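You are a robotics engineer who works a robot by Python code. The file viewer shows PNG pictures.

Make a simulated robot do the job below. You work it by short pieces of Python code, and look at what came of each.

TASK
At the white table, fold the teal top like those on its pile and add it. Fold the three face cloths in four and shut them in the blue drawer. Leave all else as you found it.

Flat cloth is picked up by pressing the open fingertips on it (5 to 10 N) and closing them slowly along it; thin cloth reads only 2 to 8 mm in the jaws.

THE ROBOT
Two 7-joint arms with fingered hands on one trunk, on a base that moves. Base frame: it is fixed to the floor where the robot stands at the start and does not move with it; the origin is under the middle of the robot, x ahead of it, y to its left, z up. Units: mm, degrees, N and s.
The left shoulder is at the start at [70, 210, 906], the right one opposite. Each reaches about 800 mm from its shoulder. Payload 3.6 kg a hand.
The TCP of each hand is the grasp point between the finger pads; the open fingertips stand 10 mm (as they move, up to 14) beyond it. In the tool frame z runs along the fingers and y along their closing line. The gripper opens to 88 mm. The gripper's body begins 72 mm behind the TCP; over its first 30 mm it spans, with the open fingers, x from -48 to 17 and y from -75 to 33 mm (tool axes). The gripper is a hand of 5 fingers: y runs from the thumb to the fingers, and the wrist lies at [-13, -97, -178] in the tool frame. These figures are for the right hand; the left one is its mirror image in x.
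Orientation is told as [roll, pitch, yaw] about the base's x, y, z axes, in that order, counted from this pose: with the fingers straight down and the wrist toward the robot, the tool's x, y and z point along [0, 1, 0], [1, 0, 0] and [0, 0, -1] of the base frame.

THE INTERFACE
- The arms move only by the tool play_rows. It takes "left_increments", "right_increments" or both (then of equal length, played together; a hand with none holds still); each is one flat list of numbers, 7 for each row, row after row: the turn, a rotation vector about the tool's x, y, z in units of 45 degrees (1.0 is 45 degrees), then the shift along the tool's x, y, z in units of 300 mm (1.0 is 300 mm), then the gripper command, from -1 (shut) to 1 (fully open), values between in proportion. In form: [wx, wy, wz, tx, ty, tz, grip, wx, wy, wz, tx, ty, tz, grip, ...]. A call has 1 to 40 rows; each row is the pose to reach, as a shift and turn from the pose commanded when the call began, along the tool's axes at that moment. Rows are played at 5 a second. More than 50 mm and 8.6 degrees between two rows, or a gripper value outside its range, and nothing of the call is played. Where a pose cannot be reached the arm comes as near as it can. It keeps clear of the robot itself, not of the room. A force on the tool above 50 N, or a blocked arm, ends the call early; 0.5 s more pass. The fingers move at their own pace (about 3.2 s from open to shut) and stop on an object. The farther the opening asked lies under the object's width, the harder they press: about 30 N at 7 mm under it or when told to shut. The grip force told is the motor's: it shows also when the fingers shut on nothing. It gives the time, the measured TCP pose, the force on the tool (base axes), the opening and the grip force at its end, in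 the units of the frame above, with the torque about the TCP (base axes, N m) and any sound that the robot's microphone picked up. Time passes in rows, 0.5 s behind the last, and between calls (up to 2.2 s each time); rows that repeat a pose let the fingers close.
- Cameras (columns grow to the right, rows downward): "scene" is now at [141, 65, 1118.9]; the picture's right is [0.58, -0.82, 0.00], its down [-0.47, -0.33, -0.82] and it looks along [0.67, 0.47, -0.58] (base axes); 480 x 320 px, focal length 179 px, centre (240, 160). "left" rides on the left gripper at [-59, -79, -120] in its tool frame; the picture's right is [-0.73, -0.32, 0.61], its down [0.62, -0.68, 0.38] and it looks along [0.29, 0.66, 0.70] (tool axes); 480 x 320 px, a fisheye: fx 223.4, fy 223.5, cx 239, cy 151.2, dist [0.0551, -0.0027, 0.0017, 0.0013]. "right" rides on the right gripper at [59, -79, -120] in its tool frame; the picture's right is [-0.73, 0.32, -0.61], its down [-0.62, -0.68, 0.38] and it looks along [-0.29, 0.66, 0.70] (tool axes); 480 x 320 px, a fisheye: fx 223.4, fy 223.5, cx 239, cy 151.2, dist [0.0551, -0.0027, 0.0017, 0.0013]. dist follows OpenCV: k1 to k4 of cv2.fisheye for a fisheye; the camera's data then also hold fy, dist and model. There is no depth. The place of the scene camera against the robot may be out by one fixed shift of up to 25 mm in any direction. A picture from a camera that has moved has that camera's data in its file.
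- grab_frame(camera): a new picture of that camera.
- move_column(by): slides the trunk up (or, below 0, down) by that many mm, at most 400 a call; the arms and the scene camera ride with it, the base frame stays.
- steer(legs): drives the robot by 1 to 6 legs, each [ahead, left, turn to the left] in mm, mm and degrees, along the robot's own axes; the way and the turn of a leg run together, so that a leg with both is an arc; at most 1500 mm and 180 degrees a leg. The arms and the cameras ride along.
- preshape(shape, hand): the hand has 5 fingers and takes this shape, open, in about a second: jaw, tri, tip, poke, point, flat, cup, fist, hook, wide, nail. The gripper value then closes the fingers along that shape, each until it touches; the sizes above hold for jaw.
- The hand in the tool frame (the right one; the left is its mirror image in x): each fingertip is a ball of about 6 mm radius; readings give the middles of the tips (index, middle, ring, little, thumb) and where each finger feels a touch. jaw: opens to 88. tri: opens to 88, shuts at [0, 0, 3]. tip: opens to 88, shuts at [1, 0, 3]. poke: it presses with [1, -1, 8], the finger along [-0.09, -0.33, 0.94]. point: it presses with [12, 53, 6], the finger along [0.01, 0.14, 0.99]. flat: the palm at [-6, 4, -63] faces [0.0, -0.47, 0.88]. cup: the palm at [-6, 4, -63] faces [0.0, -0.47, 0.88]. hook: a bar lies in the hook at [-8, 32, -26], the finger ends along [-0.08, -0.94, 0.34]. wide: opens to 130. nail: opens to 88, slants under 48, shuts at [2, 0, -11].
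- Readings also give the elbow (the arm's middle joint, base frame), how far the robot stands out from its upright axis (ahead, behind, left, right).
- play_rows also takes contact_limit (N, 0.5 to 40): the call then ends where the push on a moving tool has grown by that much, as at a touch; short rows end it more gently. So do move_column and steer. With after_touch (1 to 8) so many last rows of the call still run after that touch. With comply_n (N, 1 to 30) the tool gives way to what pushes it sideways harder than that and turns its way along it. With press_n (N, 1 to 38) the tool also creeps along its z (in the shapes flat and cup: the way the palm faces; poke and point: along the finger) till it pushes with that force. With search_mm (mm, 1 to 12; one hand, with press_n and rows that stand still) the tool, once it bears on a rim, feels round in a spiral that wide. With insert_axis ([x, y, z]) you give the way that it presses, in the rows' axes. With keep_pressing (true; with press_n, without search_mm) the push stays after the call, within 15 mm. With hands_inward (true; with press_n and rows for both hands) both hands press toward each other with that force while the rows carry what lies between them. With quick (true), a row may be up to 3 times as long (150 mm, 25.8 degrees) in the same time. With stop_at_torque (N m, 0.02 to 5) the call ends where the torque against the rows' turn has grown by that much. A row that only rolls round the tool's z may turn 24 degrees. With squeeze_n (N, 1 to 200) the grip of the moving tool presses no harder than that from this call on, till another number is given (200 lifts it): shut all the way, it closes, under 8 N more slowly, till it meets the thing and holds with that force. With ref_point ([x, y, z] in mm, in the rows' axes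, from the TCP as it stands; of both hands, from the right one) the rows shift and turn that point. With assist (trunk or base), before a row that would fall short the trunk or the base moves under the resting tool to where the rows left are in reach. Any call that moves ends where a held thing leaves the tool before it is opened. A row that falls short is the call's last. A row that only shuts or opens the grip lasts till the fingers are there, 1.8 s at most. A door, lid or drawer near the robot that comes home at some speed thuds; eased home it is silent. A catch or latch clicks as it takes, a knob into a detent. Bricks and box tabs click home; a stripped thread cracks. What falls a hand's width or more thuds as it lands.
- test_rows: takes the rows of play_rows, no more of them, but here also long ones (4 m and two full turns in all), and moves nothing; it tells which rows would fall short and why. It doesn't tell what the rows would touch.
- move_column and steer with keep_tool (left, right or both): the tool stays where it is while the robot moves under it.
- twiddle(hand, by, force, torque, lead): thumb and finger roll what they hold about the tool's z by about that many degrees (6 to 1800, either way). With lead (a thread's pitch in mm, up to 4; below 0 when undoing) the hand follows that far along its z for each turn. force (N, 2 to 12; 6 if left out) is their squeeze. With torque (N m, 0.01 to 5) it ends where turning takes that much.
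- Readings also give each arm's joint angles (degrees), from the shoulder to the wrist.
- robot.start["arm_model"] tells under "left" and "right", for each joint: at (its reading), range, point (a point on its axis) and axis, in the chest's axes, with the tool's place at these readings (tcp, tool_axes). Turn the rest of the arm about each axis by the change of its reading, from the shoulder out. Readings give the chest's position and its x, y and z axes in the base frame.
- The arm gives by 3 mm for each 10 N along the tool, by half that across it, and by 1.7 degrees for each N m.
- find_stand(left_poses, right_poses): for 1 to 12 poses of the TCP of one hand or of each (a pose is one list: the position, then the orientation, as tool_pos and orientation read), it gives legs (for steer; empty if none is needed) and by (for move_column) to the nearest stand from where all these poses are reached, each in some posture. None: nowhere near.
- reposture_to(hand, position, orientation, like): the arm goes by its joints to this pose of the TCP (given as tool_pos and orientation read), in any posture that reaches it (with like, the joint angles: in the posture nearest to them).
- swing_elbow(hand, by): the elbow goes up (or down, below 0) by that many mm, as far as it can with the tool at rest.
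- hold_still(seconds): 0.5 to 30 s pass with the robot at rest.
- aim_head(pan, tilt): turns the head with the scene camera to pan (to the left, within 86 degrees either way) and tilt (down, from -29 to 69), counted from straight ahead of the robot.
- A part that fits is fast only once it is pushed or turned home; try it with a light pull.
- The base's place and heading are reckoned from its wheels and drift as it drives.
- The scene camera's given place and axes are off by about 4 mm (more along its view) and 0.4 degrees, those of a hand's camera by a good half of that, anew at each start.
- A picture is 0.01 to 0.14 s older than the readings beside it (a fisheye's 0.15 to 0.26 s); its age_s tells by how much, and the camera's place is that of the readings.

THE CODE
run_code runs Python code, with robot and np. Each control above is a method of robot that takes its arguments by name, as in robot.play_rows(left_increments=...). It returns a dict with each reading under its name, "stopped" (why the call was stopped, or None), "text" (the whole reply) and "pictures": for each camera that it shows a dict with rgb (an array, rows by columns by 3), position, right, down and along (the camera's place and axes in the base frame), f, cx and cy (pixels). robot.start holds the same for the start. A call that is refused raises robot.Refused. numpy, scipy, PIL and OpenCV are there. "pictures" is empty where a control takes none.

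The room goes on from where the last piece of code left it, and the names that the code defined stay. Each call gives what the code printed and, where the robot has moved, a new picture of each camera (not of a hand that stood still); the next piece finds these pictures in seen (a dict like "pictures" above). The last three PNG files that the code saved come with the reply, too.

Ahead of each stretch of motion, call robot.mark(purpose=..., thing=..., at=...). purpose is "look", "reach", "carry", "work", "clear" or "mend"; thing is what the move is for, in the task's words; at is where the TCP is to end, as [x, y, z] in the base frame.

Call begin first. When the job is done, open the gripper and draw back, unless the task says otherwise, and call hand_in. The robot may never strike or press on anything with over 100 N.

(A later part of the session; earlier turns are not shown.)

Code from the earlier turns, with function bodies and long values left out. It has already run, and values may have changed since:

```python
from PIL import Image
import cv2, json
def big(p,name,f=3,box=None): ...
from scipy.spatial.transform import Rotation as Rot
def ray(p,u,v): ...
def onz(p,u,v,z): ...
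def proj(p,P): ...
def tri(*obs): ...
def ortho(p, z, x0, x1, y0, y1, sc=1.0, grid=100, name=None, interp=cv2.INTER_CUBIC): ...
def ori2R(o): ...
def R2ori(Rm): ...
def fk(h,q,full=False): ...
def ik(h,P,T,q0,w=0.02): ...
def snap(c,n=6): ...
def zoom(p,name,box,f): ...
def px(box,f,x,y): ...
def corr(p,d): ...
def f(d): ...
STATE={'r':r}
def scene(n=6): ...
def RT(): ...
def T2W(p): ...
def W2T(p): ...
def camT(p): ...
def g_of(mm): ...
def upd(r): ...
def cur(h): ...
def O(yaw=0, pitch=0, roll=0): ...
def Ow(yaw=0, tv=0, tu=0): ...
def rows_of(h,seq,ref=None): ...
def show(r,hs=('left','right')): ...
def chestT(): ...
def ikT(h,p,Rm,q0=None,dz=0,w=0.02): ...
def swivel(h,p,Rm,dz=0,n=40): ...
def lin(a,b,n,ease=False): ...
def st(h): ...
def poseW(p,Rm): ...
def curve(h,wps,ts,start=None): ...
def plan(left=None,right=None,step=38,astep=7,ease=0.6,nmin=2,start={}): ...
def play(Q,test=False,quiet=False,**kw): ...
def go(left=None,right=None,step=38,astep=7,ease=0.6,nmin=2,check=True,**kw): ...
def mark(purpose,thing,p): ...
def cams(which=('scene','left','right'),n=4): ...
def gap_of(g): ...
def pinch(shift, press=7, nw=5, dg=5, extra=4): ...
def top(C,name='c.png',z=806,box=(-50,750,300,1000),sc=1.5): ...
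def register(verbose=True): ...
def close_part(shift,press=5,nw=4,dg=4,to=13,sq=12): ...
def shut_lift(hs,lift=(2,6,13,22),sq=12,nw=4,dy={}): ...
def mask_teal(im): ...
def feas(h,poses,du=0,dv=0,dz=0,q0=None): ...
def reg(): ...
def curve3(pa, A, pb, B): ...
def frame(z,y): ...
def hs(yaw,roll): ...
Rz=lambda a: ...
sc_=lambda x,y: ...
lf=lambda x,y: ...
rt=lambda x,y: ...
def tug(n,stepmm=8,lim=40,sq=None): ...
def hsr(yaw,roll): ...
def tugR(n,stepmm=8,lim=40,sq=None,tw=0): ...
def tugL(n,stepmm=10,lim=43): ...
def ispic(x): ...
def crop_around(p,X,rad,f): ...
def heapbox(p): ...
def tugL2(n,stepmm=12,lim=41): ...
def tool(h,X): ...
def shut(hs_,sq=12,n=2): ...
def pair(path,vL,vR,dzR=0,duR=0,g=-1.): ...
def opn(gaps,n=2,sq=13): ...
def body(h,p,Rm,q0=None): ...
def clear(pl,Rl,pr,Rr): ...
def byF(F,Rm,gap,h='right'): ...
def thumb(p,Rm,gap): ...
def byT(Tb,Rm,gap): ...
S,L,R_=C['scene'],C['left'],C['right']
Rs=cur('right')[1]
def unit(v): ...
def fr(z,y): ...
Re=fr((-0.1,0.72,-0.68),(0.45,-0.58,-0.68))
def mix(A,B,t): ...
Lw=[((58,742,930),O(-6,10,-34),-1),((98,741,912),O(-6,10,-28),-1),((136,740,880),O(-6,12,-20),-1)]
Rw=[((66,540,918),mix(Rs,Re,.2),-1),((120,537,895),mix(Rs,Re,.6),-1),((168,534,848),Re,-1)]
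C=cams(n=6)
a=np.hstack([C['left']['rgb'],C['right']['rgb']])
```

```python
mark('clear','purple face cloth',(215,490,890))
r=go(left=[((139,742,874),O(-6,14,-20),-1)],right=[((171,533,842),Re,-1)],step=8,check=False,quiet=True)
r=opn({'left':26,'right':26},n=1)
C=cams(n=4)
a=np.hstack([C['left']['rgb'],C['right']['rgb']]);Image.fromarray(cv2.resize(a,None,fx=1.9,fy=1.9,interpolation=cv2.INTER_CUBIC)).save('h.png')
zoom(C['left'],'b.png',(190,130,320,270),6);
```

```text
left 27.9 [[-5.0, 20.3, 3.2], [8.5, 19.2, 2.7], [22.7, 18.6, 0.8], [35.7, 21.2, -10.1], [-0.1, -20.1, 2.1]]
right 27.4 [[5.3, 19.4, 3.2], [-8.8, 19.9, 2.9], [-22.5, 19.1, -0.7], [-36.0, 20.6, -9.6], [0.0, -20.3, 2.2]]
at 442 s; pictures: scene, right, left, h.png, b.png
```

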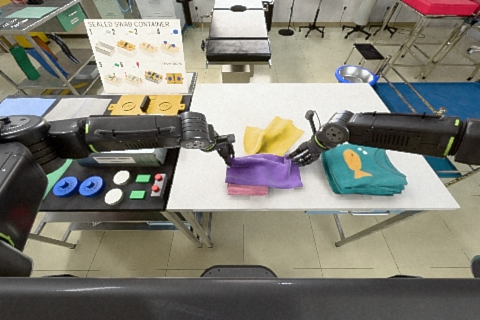

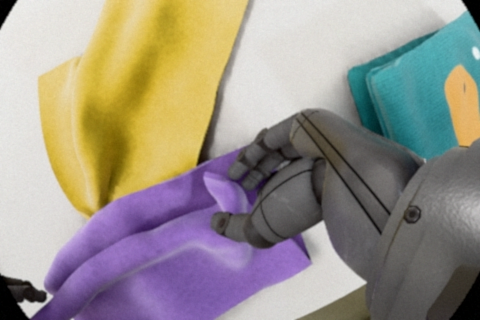

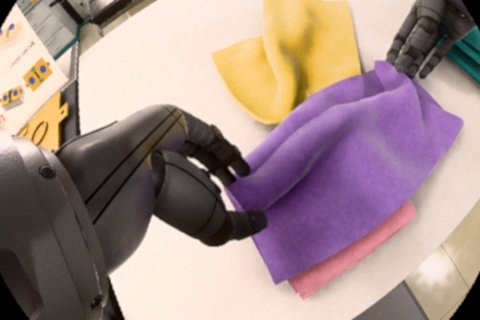

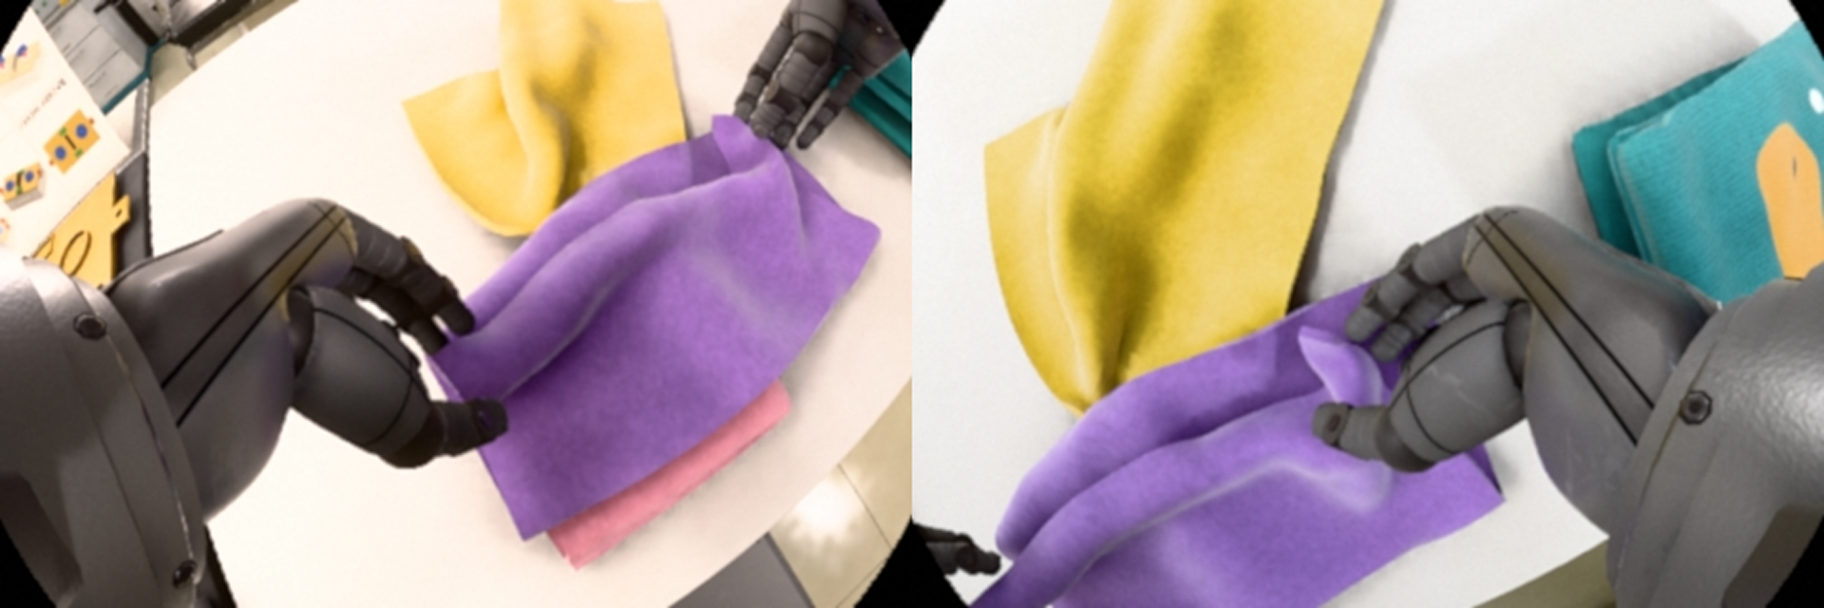

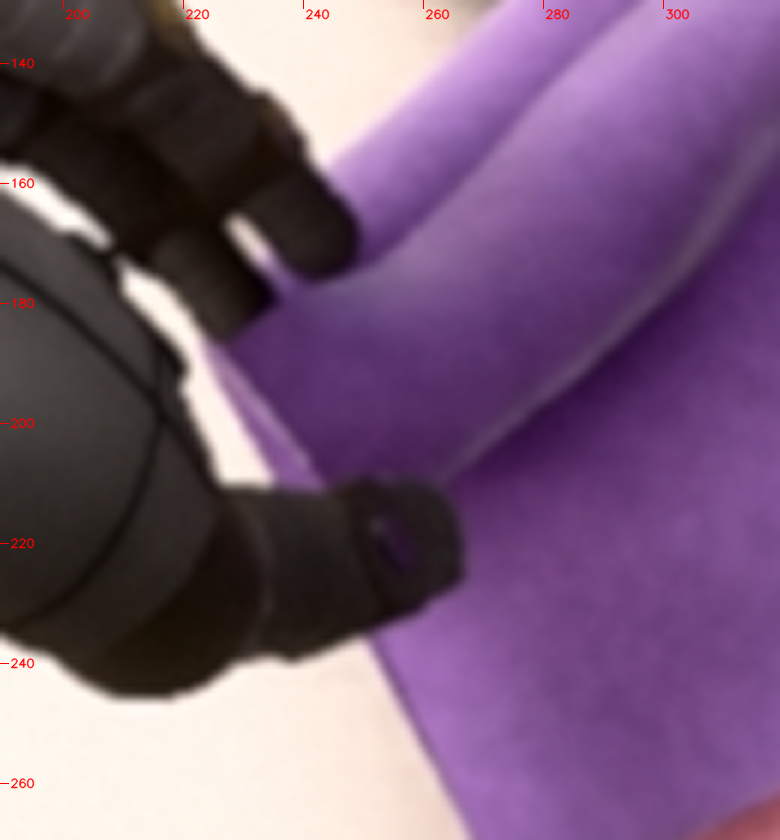

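```python
Lw=[((165,746,878),O(-8,14,-19),g_of(28)),((195,748,895),O(-18,10,-14),g_of(32)),((190,700,945),O(-45,4,-5),g_of(42))]
Rw=[((196,516,845),Re,g_of(28)),((222,500,862),mix(Re,O(20,0,10),.15),g_of(30)),((290,470,950),mix(Re,O(20,0,10),.8),g_of(40))]
for a,b in zip(Lw,Rw): print(clear(a[0],a[1],b[0],b[1])[:4])
r=go(left=Lw,right=Rw,step=24)
C=cams(n=6)
top(C,'c.png',z=830,box=(-20,450,400,830),sc=2.2)
a=np.hstack([C['left']['rgb'],C['right']['rgb']]);Image.fromarray(cv2.resize(a,None,fx=1.9,fy=1.9,interpolation=cv2.INTER_CUBIC)).save('h.png')
```

```text
(195, (0, 2), 0, 0)
(210, (0, 2), 0, 0)
(170, (3, 11), 0, 0)
TEST 13 ['every row is in reach']
l [189.5 700.1 945.4] [ -5.1   3.8 -45.2] F [ 1.2 -0.2  0.4] gap 40.9 0.1 q [86, 28, -95, 99, 72, -52, 33]
r [289.5 470.1 950.1] [16.5  6.8  5.8] F [ 1.1 -0.1 -1.9] gap 39.4 0.1 q [90, 52, -101, 82, 91, -45, 31]
t 445.4 chest z 1188.8 left joints allow a turn about the tool's z of: [80.0, -120.0] | right joints allow a turn about the tool's z of: [90.0, -70.0] | stops so far: 1, the hardest at 67 N
at 445 s; pictures: scene, right, left, c.png, h.png
```

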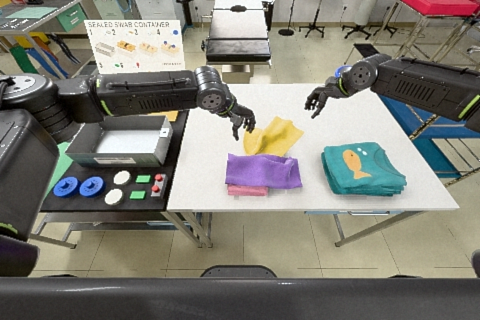

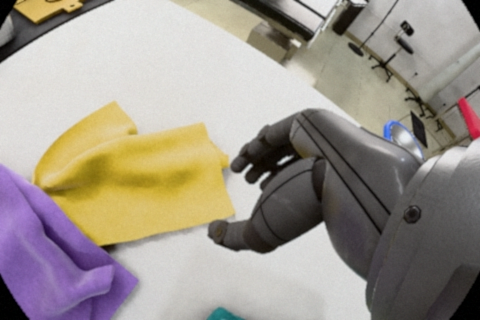

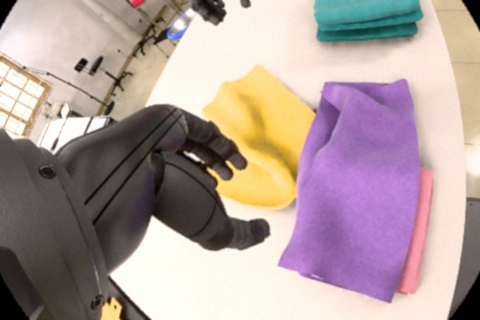

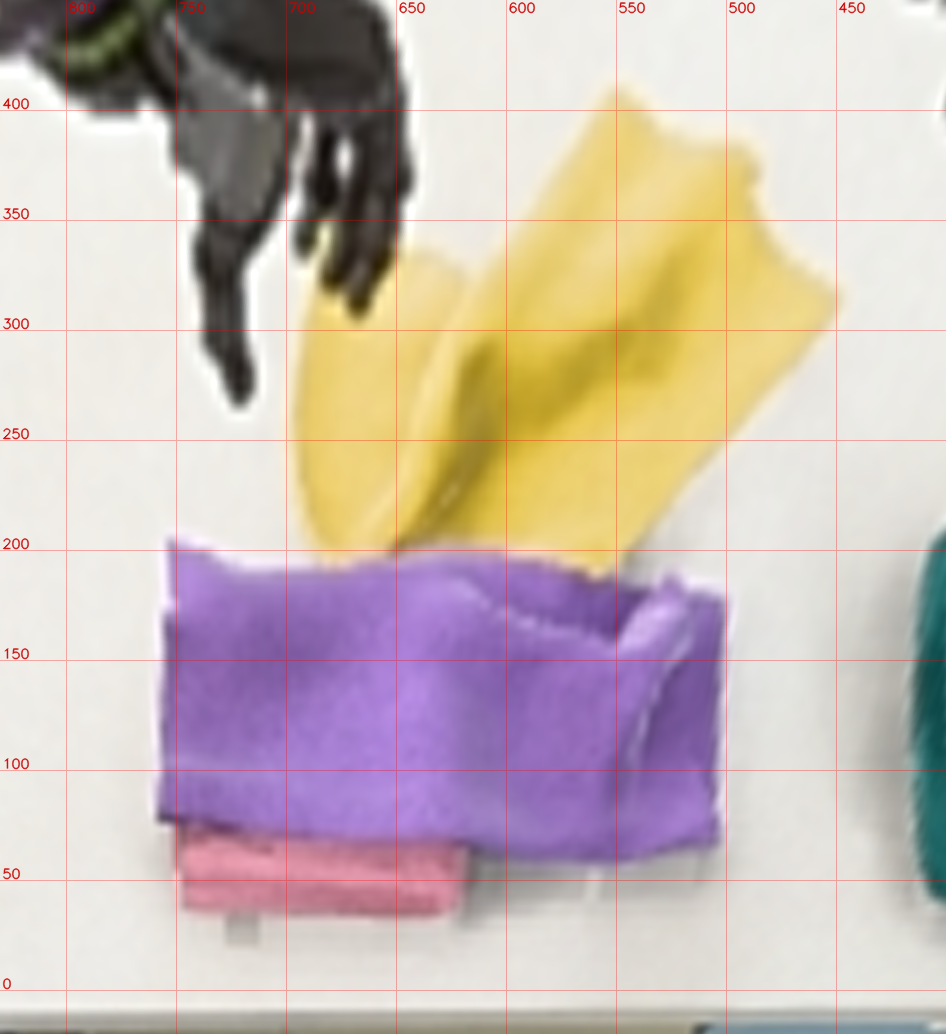

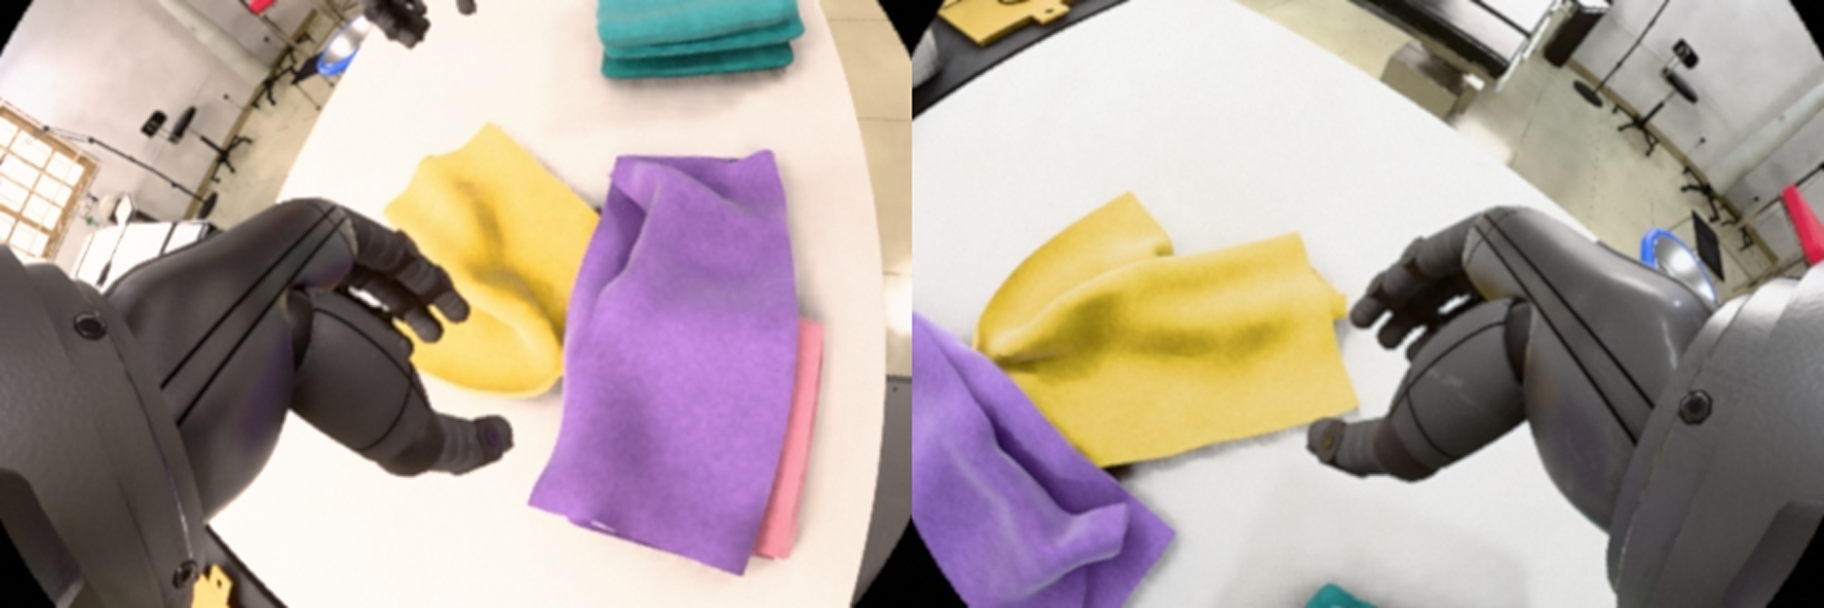

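```python
C=cams(n=10)
S,L,R_=C['scene'],C['left'],C['right']
zoom(L,'b.png',(300,65,430,175),7);zoom(R_,'a.png',(0,200,160,320),6);zoom(S,'s.png',(255,145,315,195),14);
```

```text
at 445 s; pictures: b.png, a.png, s.png
```

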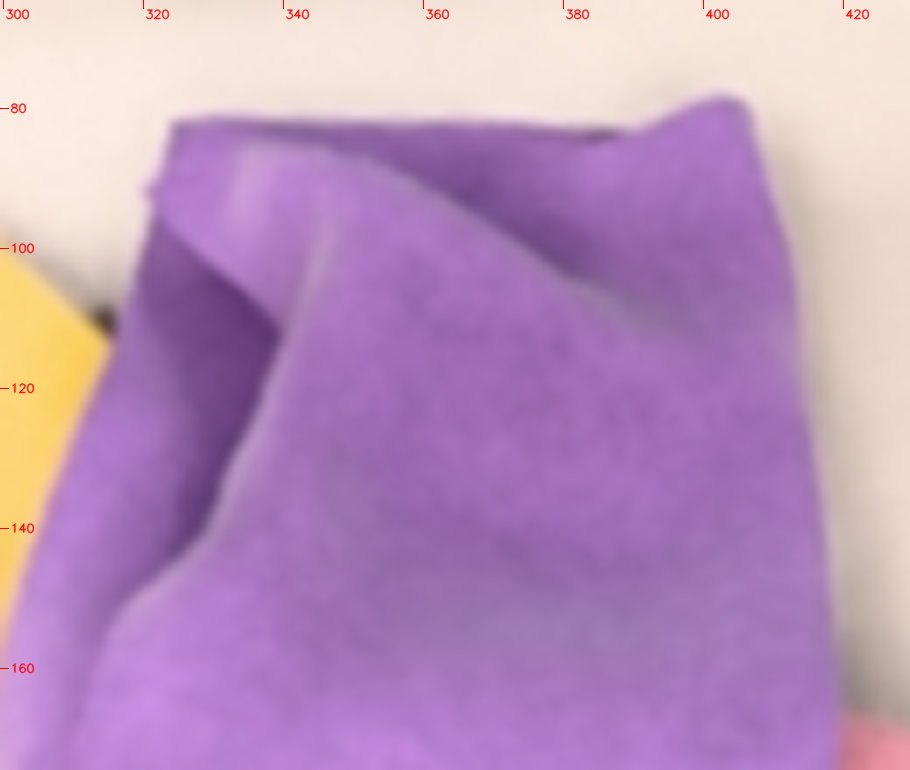

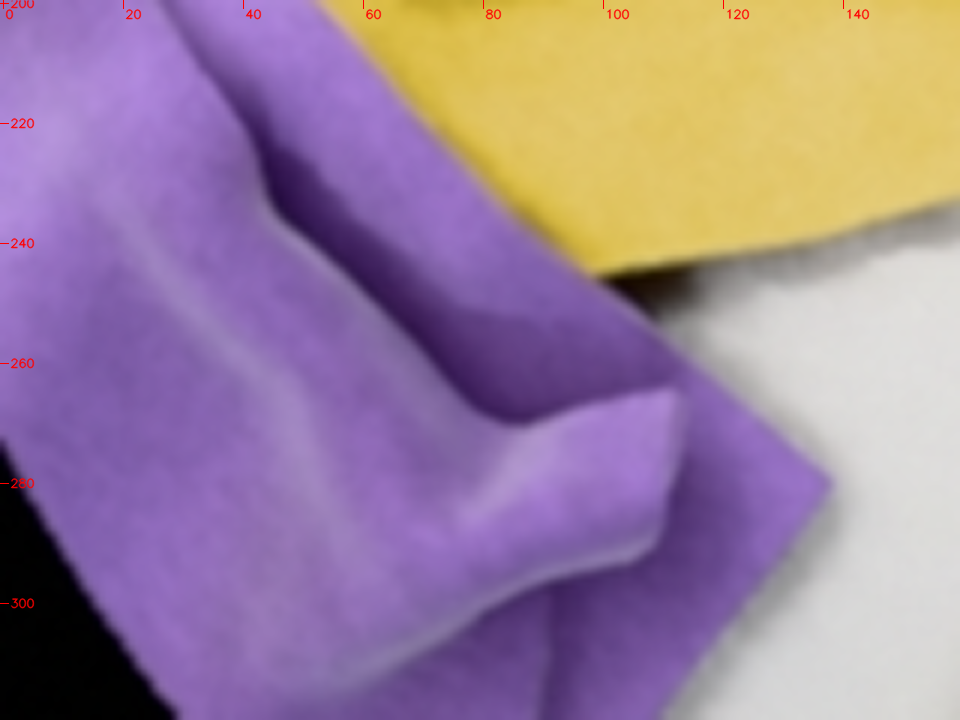

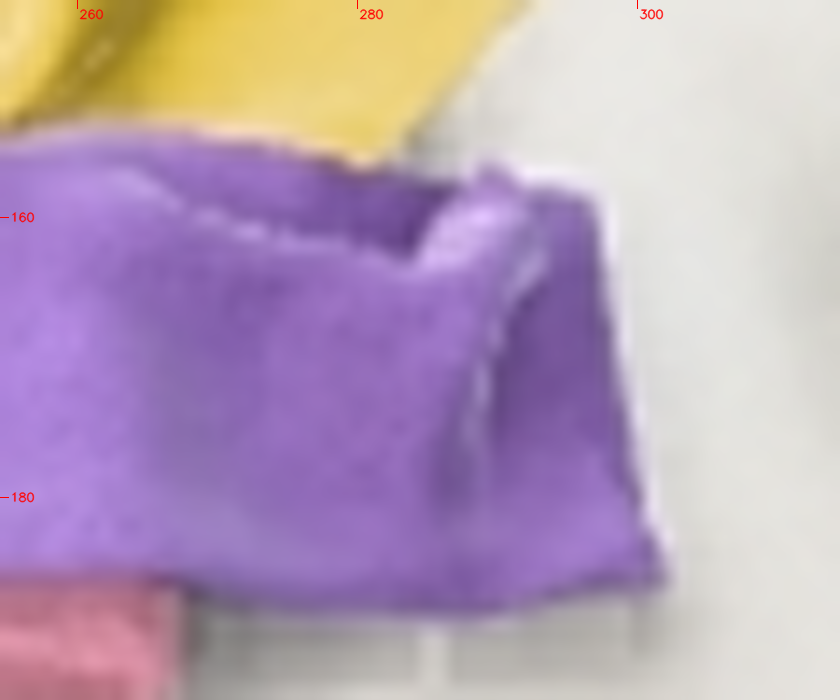

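```python
print('tip',tri((R_,112,264),(L,321,92),(S,289.5,156.3)))
print('knee',tri((R_,109,290),(S,293,160.5)),tri((R_,109,290),(L,333,85)))
print('valley',tri((R_,85,270),(S,284.3,163.3),(L,340,113)))
print('B',tri((R_,138,280),(S,297,158.3),(L,324,82)))
print('fold right',tri((S,302,186),(L,405,79)))
print('edge low',onz(R_,91,300,808),onz(R_,90,318,808))
for x in curve3(R_,[(44,234),(60,249),(74,265)],L,[(316,153),(328,143),(334,129),(340,113)]): print('DA',x)
for x in curve3(R_,[(100,293),(88,298),(70,308),(57,313)],L,[(333,85),(345,86),(360,92),(380,103),(398,113)]): print('ridge',x)
print('left corners',tri((S,228,153.3),(L,278.5,264.5)),tri((S,225,183),(L,391,302)))
```

```text
tip (array([194. , 524.2, 822.3]), [1.2, 0.6, 1.6])
knee (array([170.7, 512.9, 827. ]), [1.7, 1.7]) (array([173.3, 513.4, 825.8]), [4.1, 4.1])
valley (array([167.6, 547.4, 810.4]), [0.9, 4.7, 4.1])
B (array([196.2, 492. , 806.3]), [1.1, 2.0, 1.8])
fold right (array([ 77. , 495.3, 811.4]), [0.7, 0.7])
edge low [143.2 523.6 808. ] [124.9 513.3 808. ]
DA (array([170.3, 605.8, 829.7]), 0.1)
DA (array([168.7, 583.5, 820.1]), 0.0)
DA (array([165.1, 560.3, 817. ]), 0.0)
ridge (array([160.8, 517.6, 825.4]), 0.0)
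ridge (array([148.7, 524.7, 827.7]), 0.0)
ridge (array([125.2, 535.2, 823.4]), 0.1)
ridge (array([109.9, 543.9, 821.9]), 0.0)
left corners (array([184.9, 751.4, 852.4]), [1.2, 1.2]) (array([ 71.1, 757.5, 842.9]), [1.5, 1.5])
at 445 s; pictures: none, as the robot has not moved
```

```python
Rg=O(-80,10,0)
print(clear((178,528,860),Rg,*cur('right')),clear((193,500,830),O(-92,10,0),*cur('right')))
print(feas('left',[((178,528,860),Rg),((178,528,821),Rg),((193,500,828),O(-92,10,0)),((135,512,818),O(-86,9,0))]))
```

```text
(40, (7, 2), 0, 0, [74, -11, -92, 52, 85, -55, -19], [90, 52, -101, 82, 91, -46, 31], array([ -43.,  282., 1181.])) (22, (7, 2), 10, 0, [70, -21, -90, 31, 93, -55, -46], [90, 52, -101, 82, 91, -46, 31], array([ -43.,  282., 1181.]))
[(0, 0, 52, 12), (0, 0, 45, 9), (10, 3, 30, 2), (0, 0, 55, 11)]
at 445 s; pictures: none, as the robot has not moved
```

```python
for Re_ in (O(-80,0,0),O(-80,-8,0),O(-70,5,0),O(-85,0,10),O(-85,0,-10)):
    print(R2ori(Re_),feas('left',[((178,528,860),Rg),((178,528,821),Rg),((193,501,828),Re_)]),clear((193,501,828),Re_,*cur('right'))[:2])
```

```text
[  0.   0. -80.] [(0, 0, 52, 12), (0, 0, 45, 9), (0, 0, 41, 8)] (33, (7, 2))
[ -0.  -8. -80.] [(0, 0, 52, 12), (0, 0, 45, 9), (0, 0, 48, 14)] (43, (7, 2))
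[  0.   5. -70.] [(0, 0, 52, 12), (0, 0, 45, 9), (0, 0, 41, 6)] (30, (7, 2))
[ 10.   0. -85.] [(0, 0, 52, 12), (0, 0, 45, 9), (0, 0, 50, 12)] (42, (7, 2))
[-10.   0. -85.] [(0, 0, 52, 12), (0, 0, 45, 9), (7, 2, 22, 2)] (26, (7, 2))
at 445 s; pictures: none, as the robot has not moved
```

```python
mark('mend','purple face cloth',(178,528,821))
r=go(left=[((182,590,915),O(-68,8,0),g_of(40)),((178,529,852),Rg,g_of(40))],step=32)
C=cams(n=6);S,L,R_=C['scene'],C['left'],C['right']
zoom(L,'b.png',(200,100,400,280),5);zoom(R_,'a.png',(0,180,180,320),5);
```

```text
TEST 7 ['every row is in reach']
l [177.9 528.  851.7] [ -0.2  10.1 -79.9] F [1.6 0.9 0.4] gap 40.7 0.1 q [74, -11, -93, 51, 86, -54, -19]
t 447.3 chest z 1186.8 left joints allow a turn about the tool's z of: [20.0, -80.0] | stops so far: 1, the hardest at 67 N
at 447 s; pictures: scene, left, b.png, a.png
```

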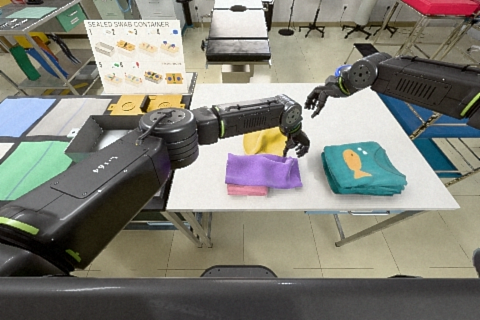

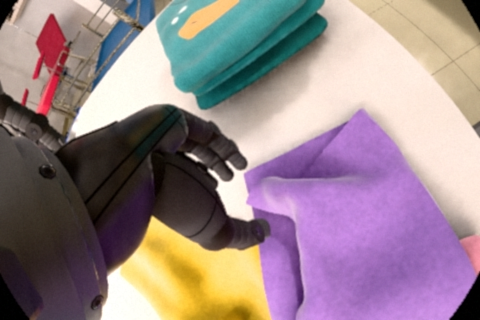

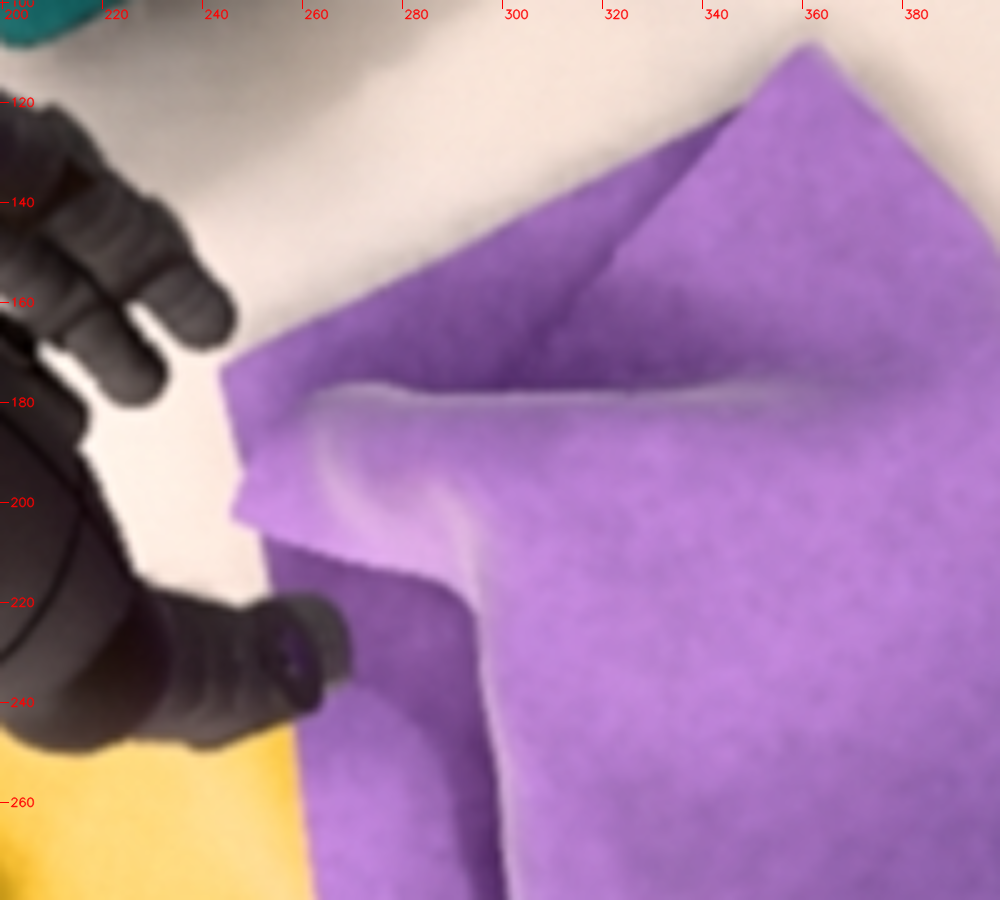

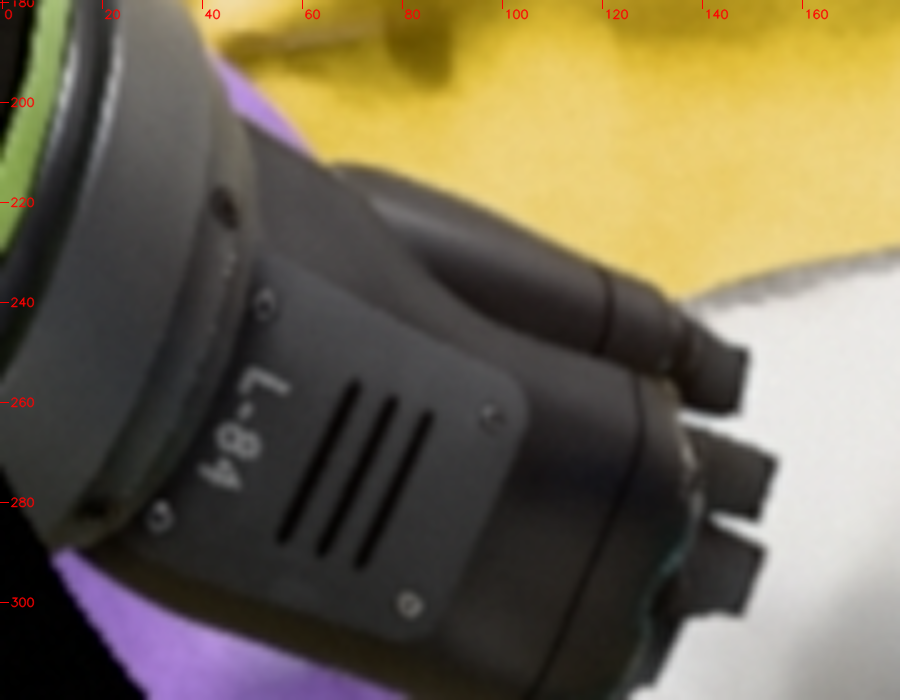

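```python
print(onz(L,246,202,822),onz(L,262,177,827),onz(L,294,221,814),onz(L,243.5,174,804))
r=go(left=[((173,529,821),Rg,g_of(40))],step=14,quiet=True)
r=play({'left':[((173,529,z),Rg,g_of(g)) for z,g in ((821,34),(820.5,28),(820,22),(819.5,17),(819,13),(819,13))]},squeeze_n=12)
print(r['left_fingertips'])
C=cams(('left',),n=4);zoom(C['left'],'b.png',(200,100,400,280),5);
```

```text
[194.8 524.7 822. ] [171.5 513.5 827. ] [164.2 553.8 814. ] [197.4 493.  804. ]
TEST 3 ['every row is in reach']
l [173.7 528.5 819.2] [ -0.3   9.7 -80. ] F [1.9 1.  0.7] gap 11.2 1.6 q [70, -12, -94, 48, 85, -52, -22]
t 451.7 chest z 1186.7 left joints allow a turn about the tool's z of: [10.0, -70.0] | stops so far: 1, the hardest at 67 N
[[-4.5, 9.1, 3.1], [9.2, 9.7, 3.7], [23.2, 5.9, -0.4], [36.3, 7.9, -9.8], [-0.5, -7.4, 0.3]]
at 452 s; pictures: scene, left, b.png
```

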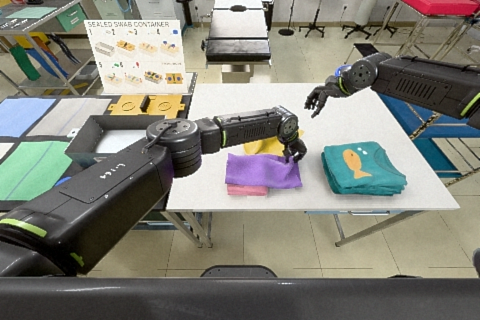

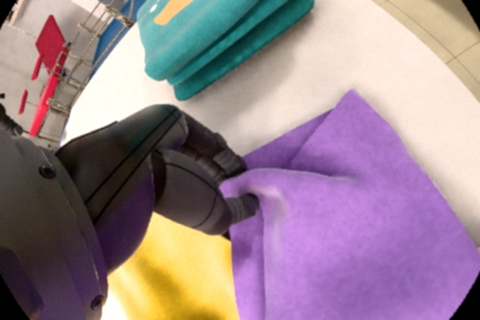

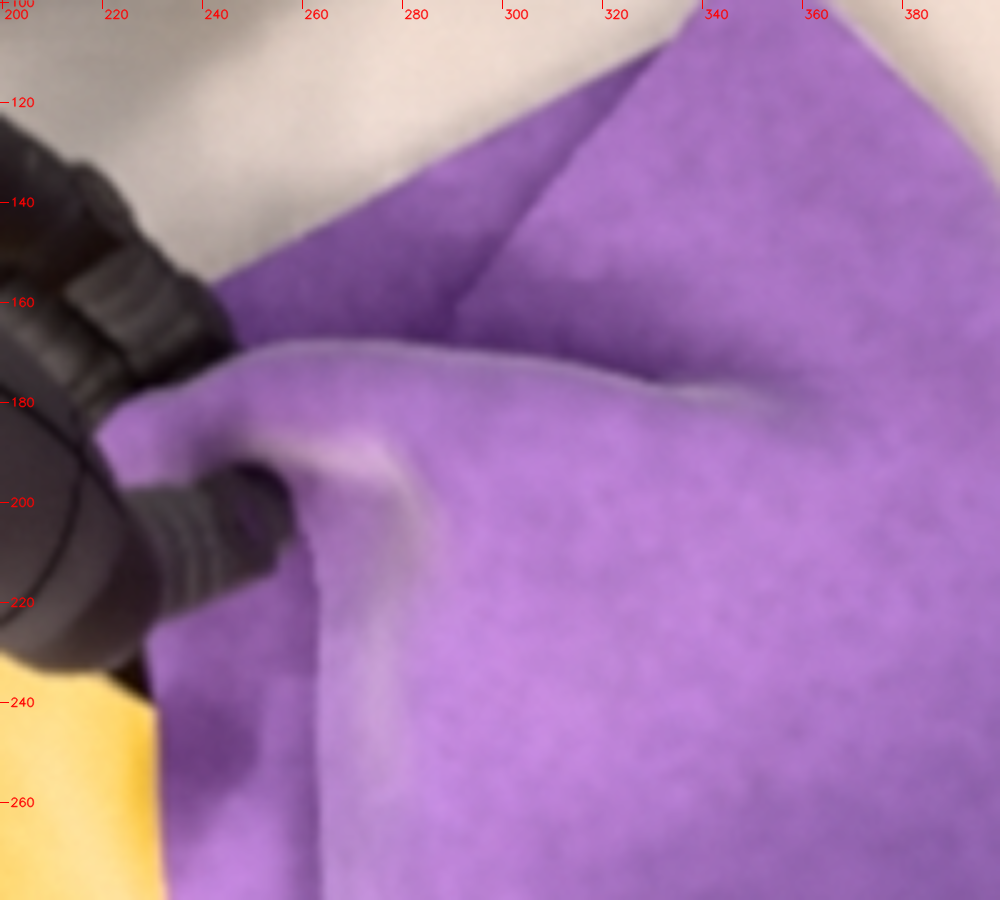

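```python
r=shut(['left'],sq=8,n=1)
r=go(left=[((180,518,832),O(-83,6,3),-1),((191,503,830),O(-88,0,8),-1)],step=10,squeeze_n=8)
C=cams(('left','scene'),n=4);zoom(C['left'],'b.png',(200,80,440,300),4);zoom(C['scene'],'s.png',(215,130,325,205),9);
```

```text
left 6.1 7.4 [[-5.3, 7.1, 2.8], [10.5, 8.4, 3.0], [23.2, 3.9, 0.1], [35.0, 6.4, -9.7], [-1.7, -6.0, 0.6]]
TEST 4 ['every row is in reach']
l [191.1 503.7 829.6] [  8.3   0.3 -87.9] F [ 0.2  0.9 -0.2] gap 4.9 7.8 q [68, -11, -91, 50, 84, -43, -34]
t 454.3 chest z 1186.7 left joints allow a turn about the tool's z of: [10.0, -10.0] | stops so far: 1, the hardest at 67 N
at 454 s; pictures: scene, left, b.png, s.png
```

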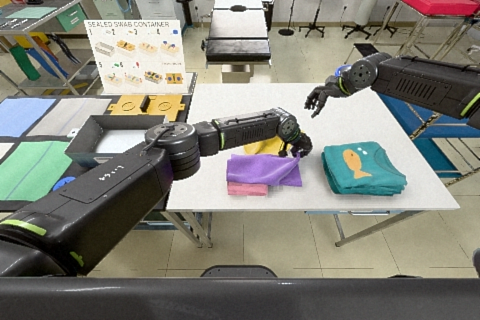

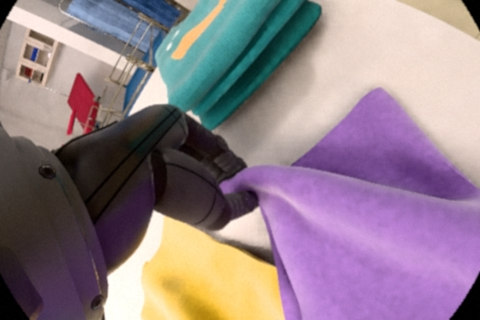

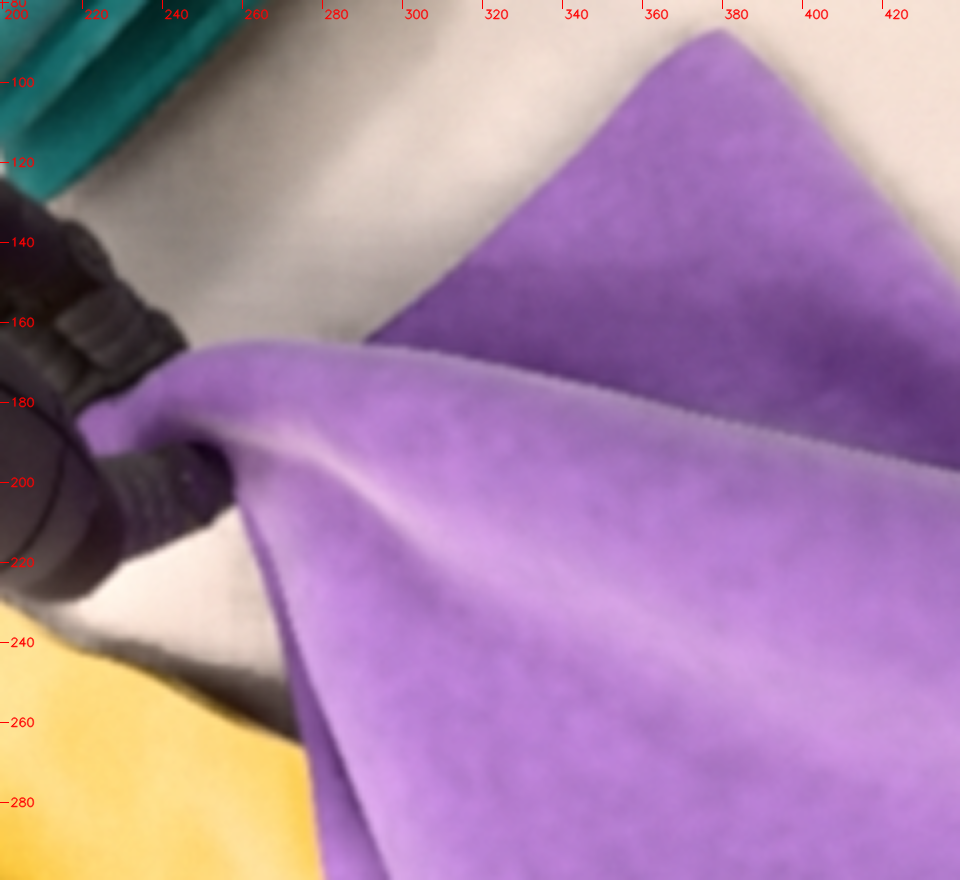

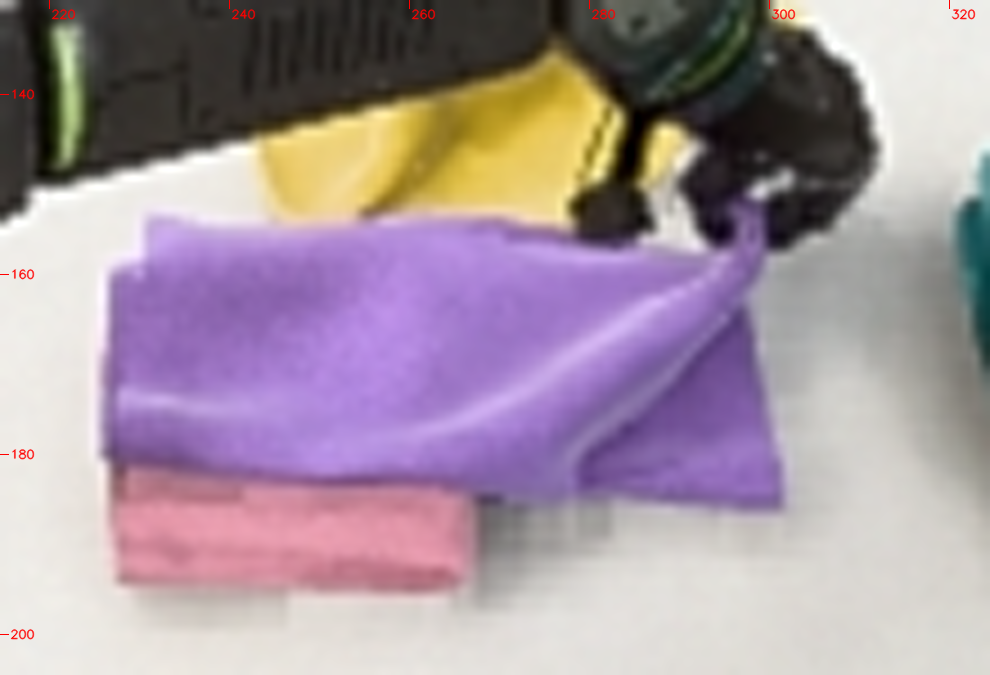

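```python
mark('clear','purple face cloth',(150,512,872))
r=go(left=[((190,503,825),O(-88,0,8),g_of(20))],step=20,check=False,quiet=True,squeeze_n=13)
r=opn({'left':42},n=1)
r=go(left=[((198,506,848),O(-86,0,7),g_of(44)),((172,510,872),O(-86,5,3),g_of(44)),((138,513,862),O(-86,9,0),g_of(44))],step=22)
C=cams(('left','scene'),n=6);zoom(C['left'],'b.png',(180,80,440,300),4);top(C,'c.png',z=812,box=(-20,300,430,830),sc=2.4)
```

```text
left 40.3 [[-5.0, 26.8, 4.1], [8.6, 26.0, 2.8], [22.7, 26.9, 0.6], [36.0, 28.3, -9.4], [-0.5, -28.5, 1.5]]
TEST 5 ['every row is in reach']
l [137.6 512.8 861.9] [  0.2   9.  -85.8] F [ 2.   0.8 -0.5] gap 42.7 0.0 q [74, -10, -94, 62, 84, -54, -16]
t 457.6 chest z 1187.3 left joints allow a turn about the tool's z of: [30.0, -80.0] | stops so far: 1, the hardest at 67 N
at 458 s; pictures: scene, left, b.png, c.png
```

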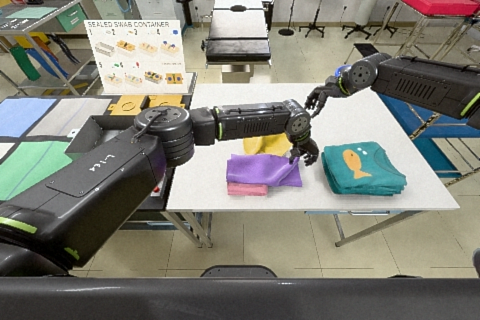

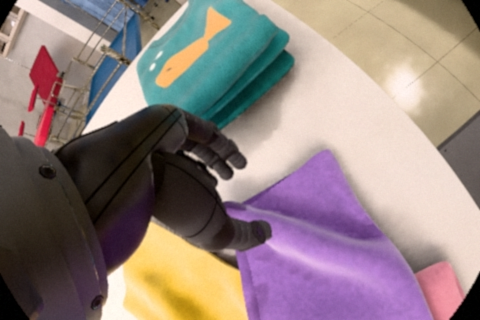

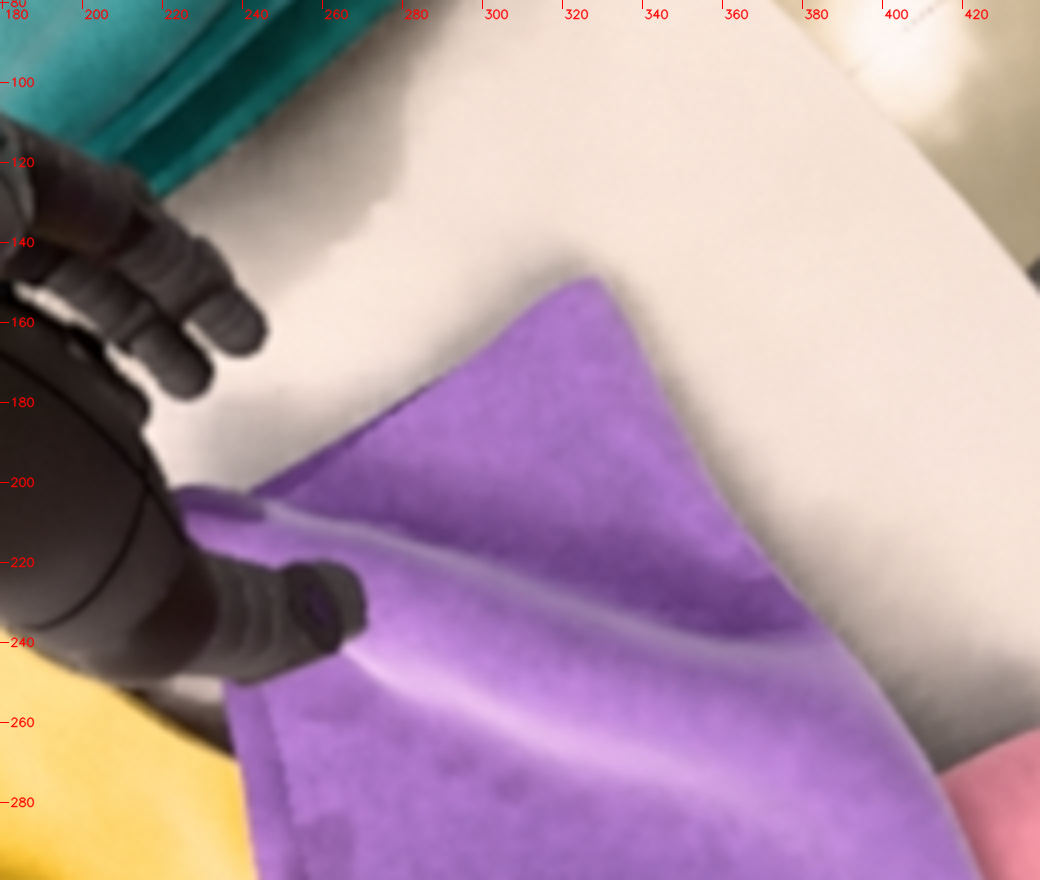

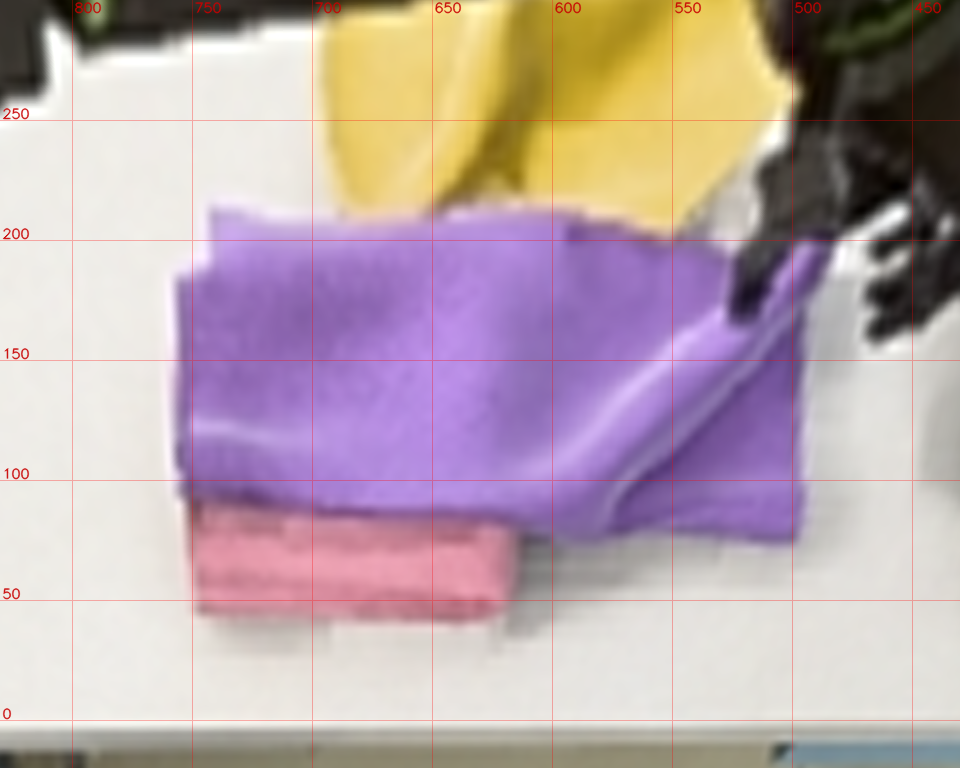

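```python
L=C['left']
for px in [(243,202),(270,186),(297,168),(326,149)]: print(onz(L,*px,806))
for px in [(270,211),(300,224),(340,238)]: print('ridge foot',onz(L,*px,820))
e=onz(L,278,181,805);print(e)
mark('reach','purple face cloth',(124,e[1]+18,818))
r=go(left=[((124,e[1]+17,832),O(-87,9,0),g_of(44)),((124,e[1]+18,818),O(-87,9,0),g_of(44))],step=16)
r=close_part({'left':-1},press=5,nw=3,to=16,sq=14)
C=cams(('left',),n=4);zoom(C['left'],'b.png',(180,80,440,300),4);
```

```text
[170.4 495.5 806. ]
[137.9 496.7 806. ]
[107.4 496.6 806. ]
[ 76.7 497.3 806. ]
ridge foot [142.8 521.  820. ]
ridge foot [124.6 542.9 820. ]
ridge foot [102.1 567.1 820. ]
[129.  496.5 805. ]
TEST 3 ['every row is in reach']
l [123.3 514.4 817.6] [  0.1   9.1 -86.8] F [ 0.7  0.9 -0.5] gap 42.7 0.1 q [68, -10, -94, 61, 79, -52, -17]
t 458.8 chest z 1185.5 left joints allow a turn about the tool's z of: [20.0, -80.0] | stops so far: 1, the hardest at 67 N
l [123.  529.4 812.4] [  0.2   9.1 -86.8] F [ 1.4 -2.2  4.6] gap 13.7 2.0 q [68, -7, -94, 64, 78, -52, -17]
t 461.6 chest z 1185.5 left joints allow a turn about the tool's z of: [30.0, -80.0] | stops so far: 1, the hardest at 67 N
[[-5.2, 10.8, 2.9], [8.7, 11.2, 3.6], [23.0, 9.1, 0.6], [35.9, 9.2, -10.2], [-0.5, -6.5, 0.0]]
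at 462 s; pictures: scene, left, b.png
```

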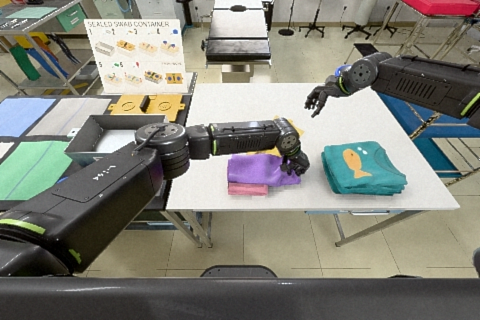

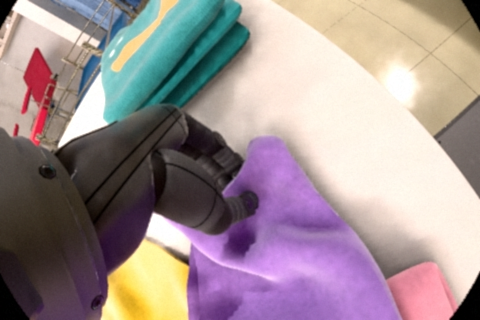

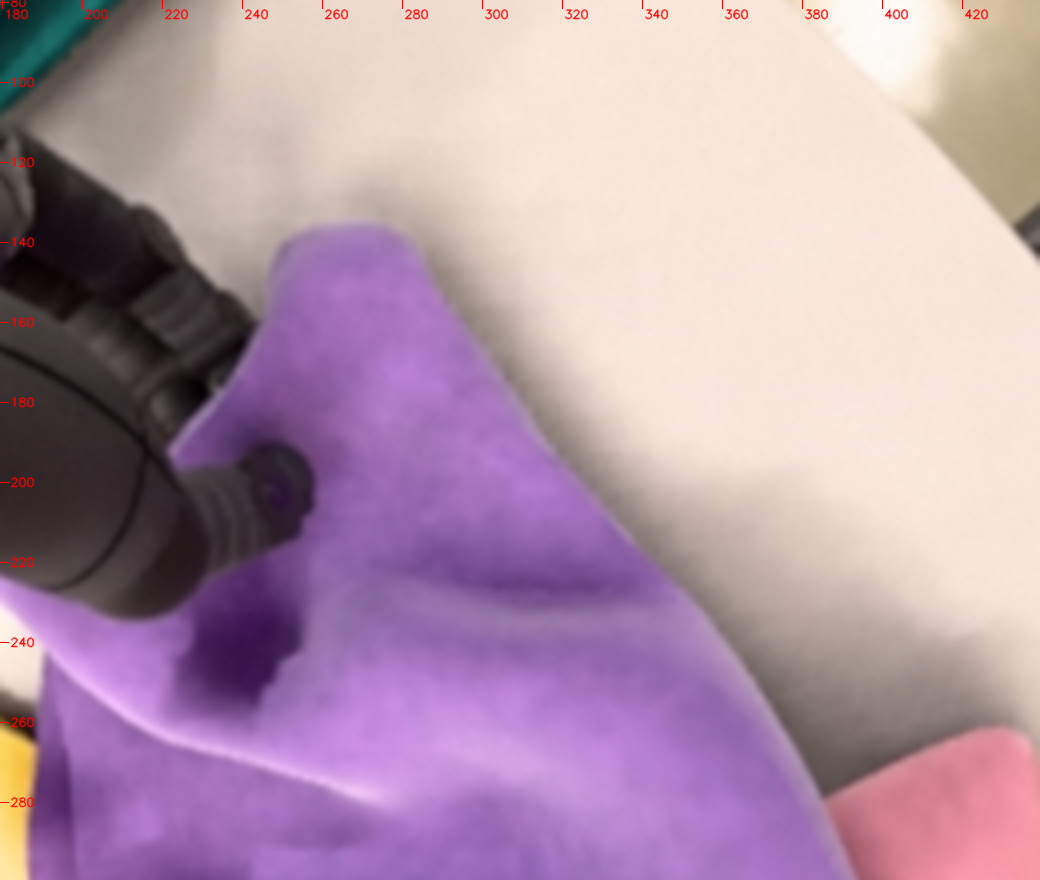

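```python
r=shut_lift(['left'],lift=(2,7,15,26),sq=14,nw=3)
mark('work','purple face cloth',(122,715,885))
r=go(left=[((124,560,880),O(-87,0,0),-1),((123,590,912),O(-86,-8,0),-1)],step=22)
C=cams(n=6)
a=np.hstack([C['left']['rgb'],C['right']['rgb']]);Image.fromarray(cv2.resize(a,None,fx=1.9,fy=1.9,interpolation=cv2.INTER_CUBIC)).save('h.png')
zoom(C['scene'],'s.png',(215,120,325,205),9);
```

```text
l [123.2 525.9 835.8] [  0.1   9.1 -86.8] F [ 1.7  0.3 -1.1] gap 7.2 14.2 q [70, -6, -93, 66, 78, -54, -15]
t 464.0 chest z 1185.5 left joints allow a turn about the tool's z of: [30.0, -80.0] | stops so far: 1, the hardest at 67 N
[[-5.7, 8.5, 2.6], [9.1, 9.1, 3.0], [24.1, 4.4, -0.5], [36.3, 5.4, -9.8], [-1.5, -3.6, 0.7]]
TEST 5 ['every row is in reach']
l [123.7 589.8 912. ] [ -0.3  -8.  -86.4] F [-0.1 -0.4 -0.6] gap 5.9 14.2 q [70, 17, -85, 93, 81, -46, -15]
t 465.6 chest z 1187.0 left joints allow a turn about the tool's z of: [70.0, -140.0] | stops so far: 1, the hardest at 67 N
at 466 s; pictures: scene, left, h.png, s.png
```

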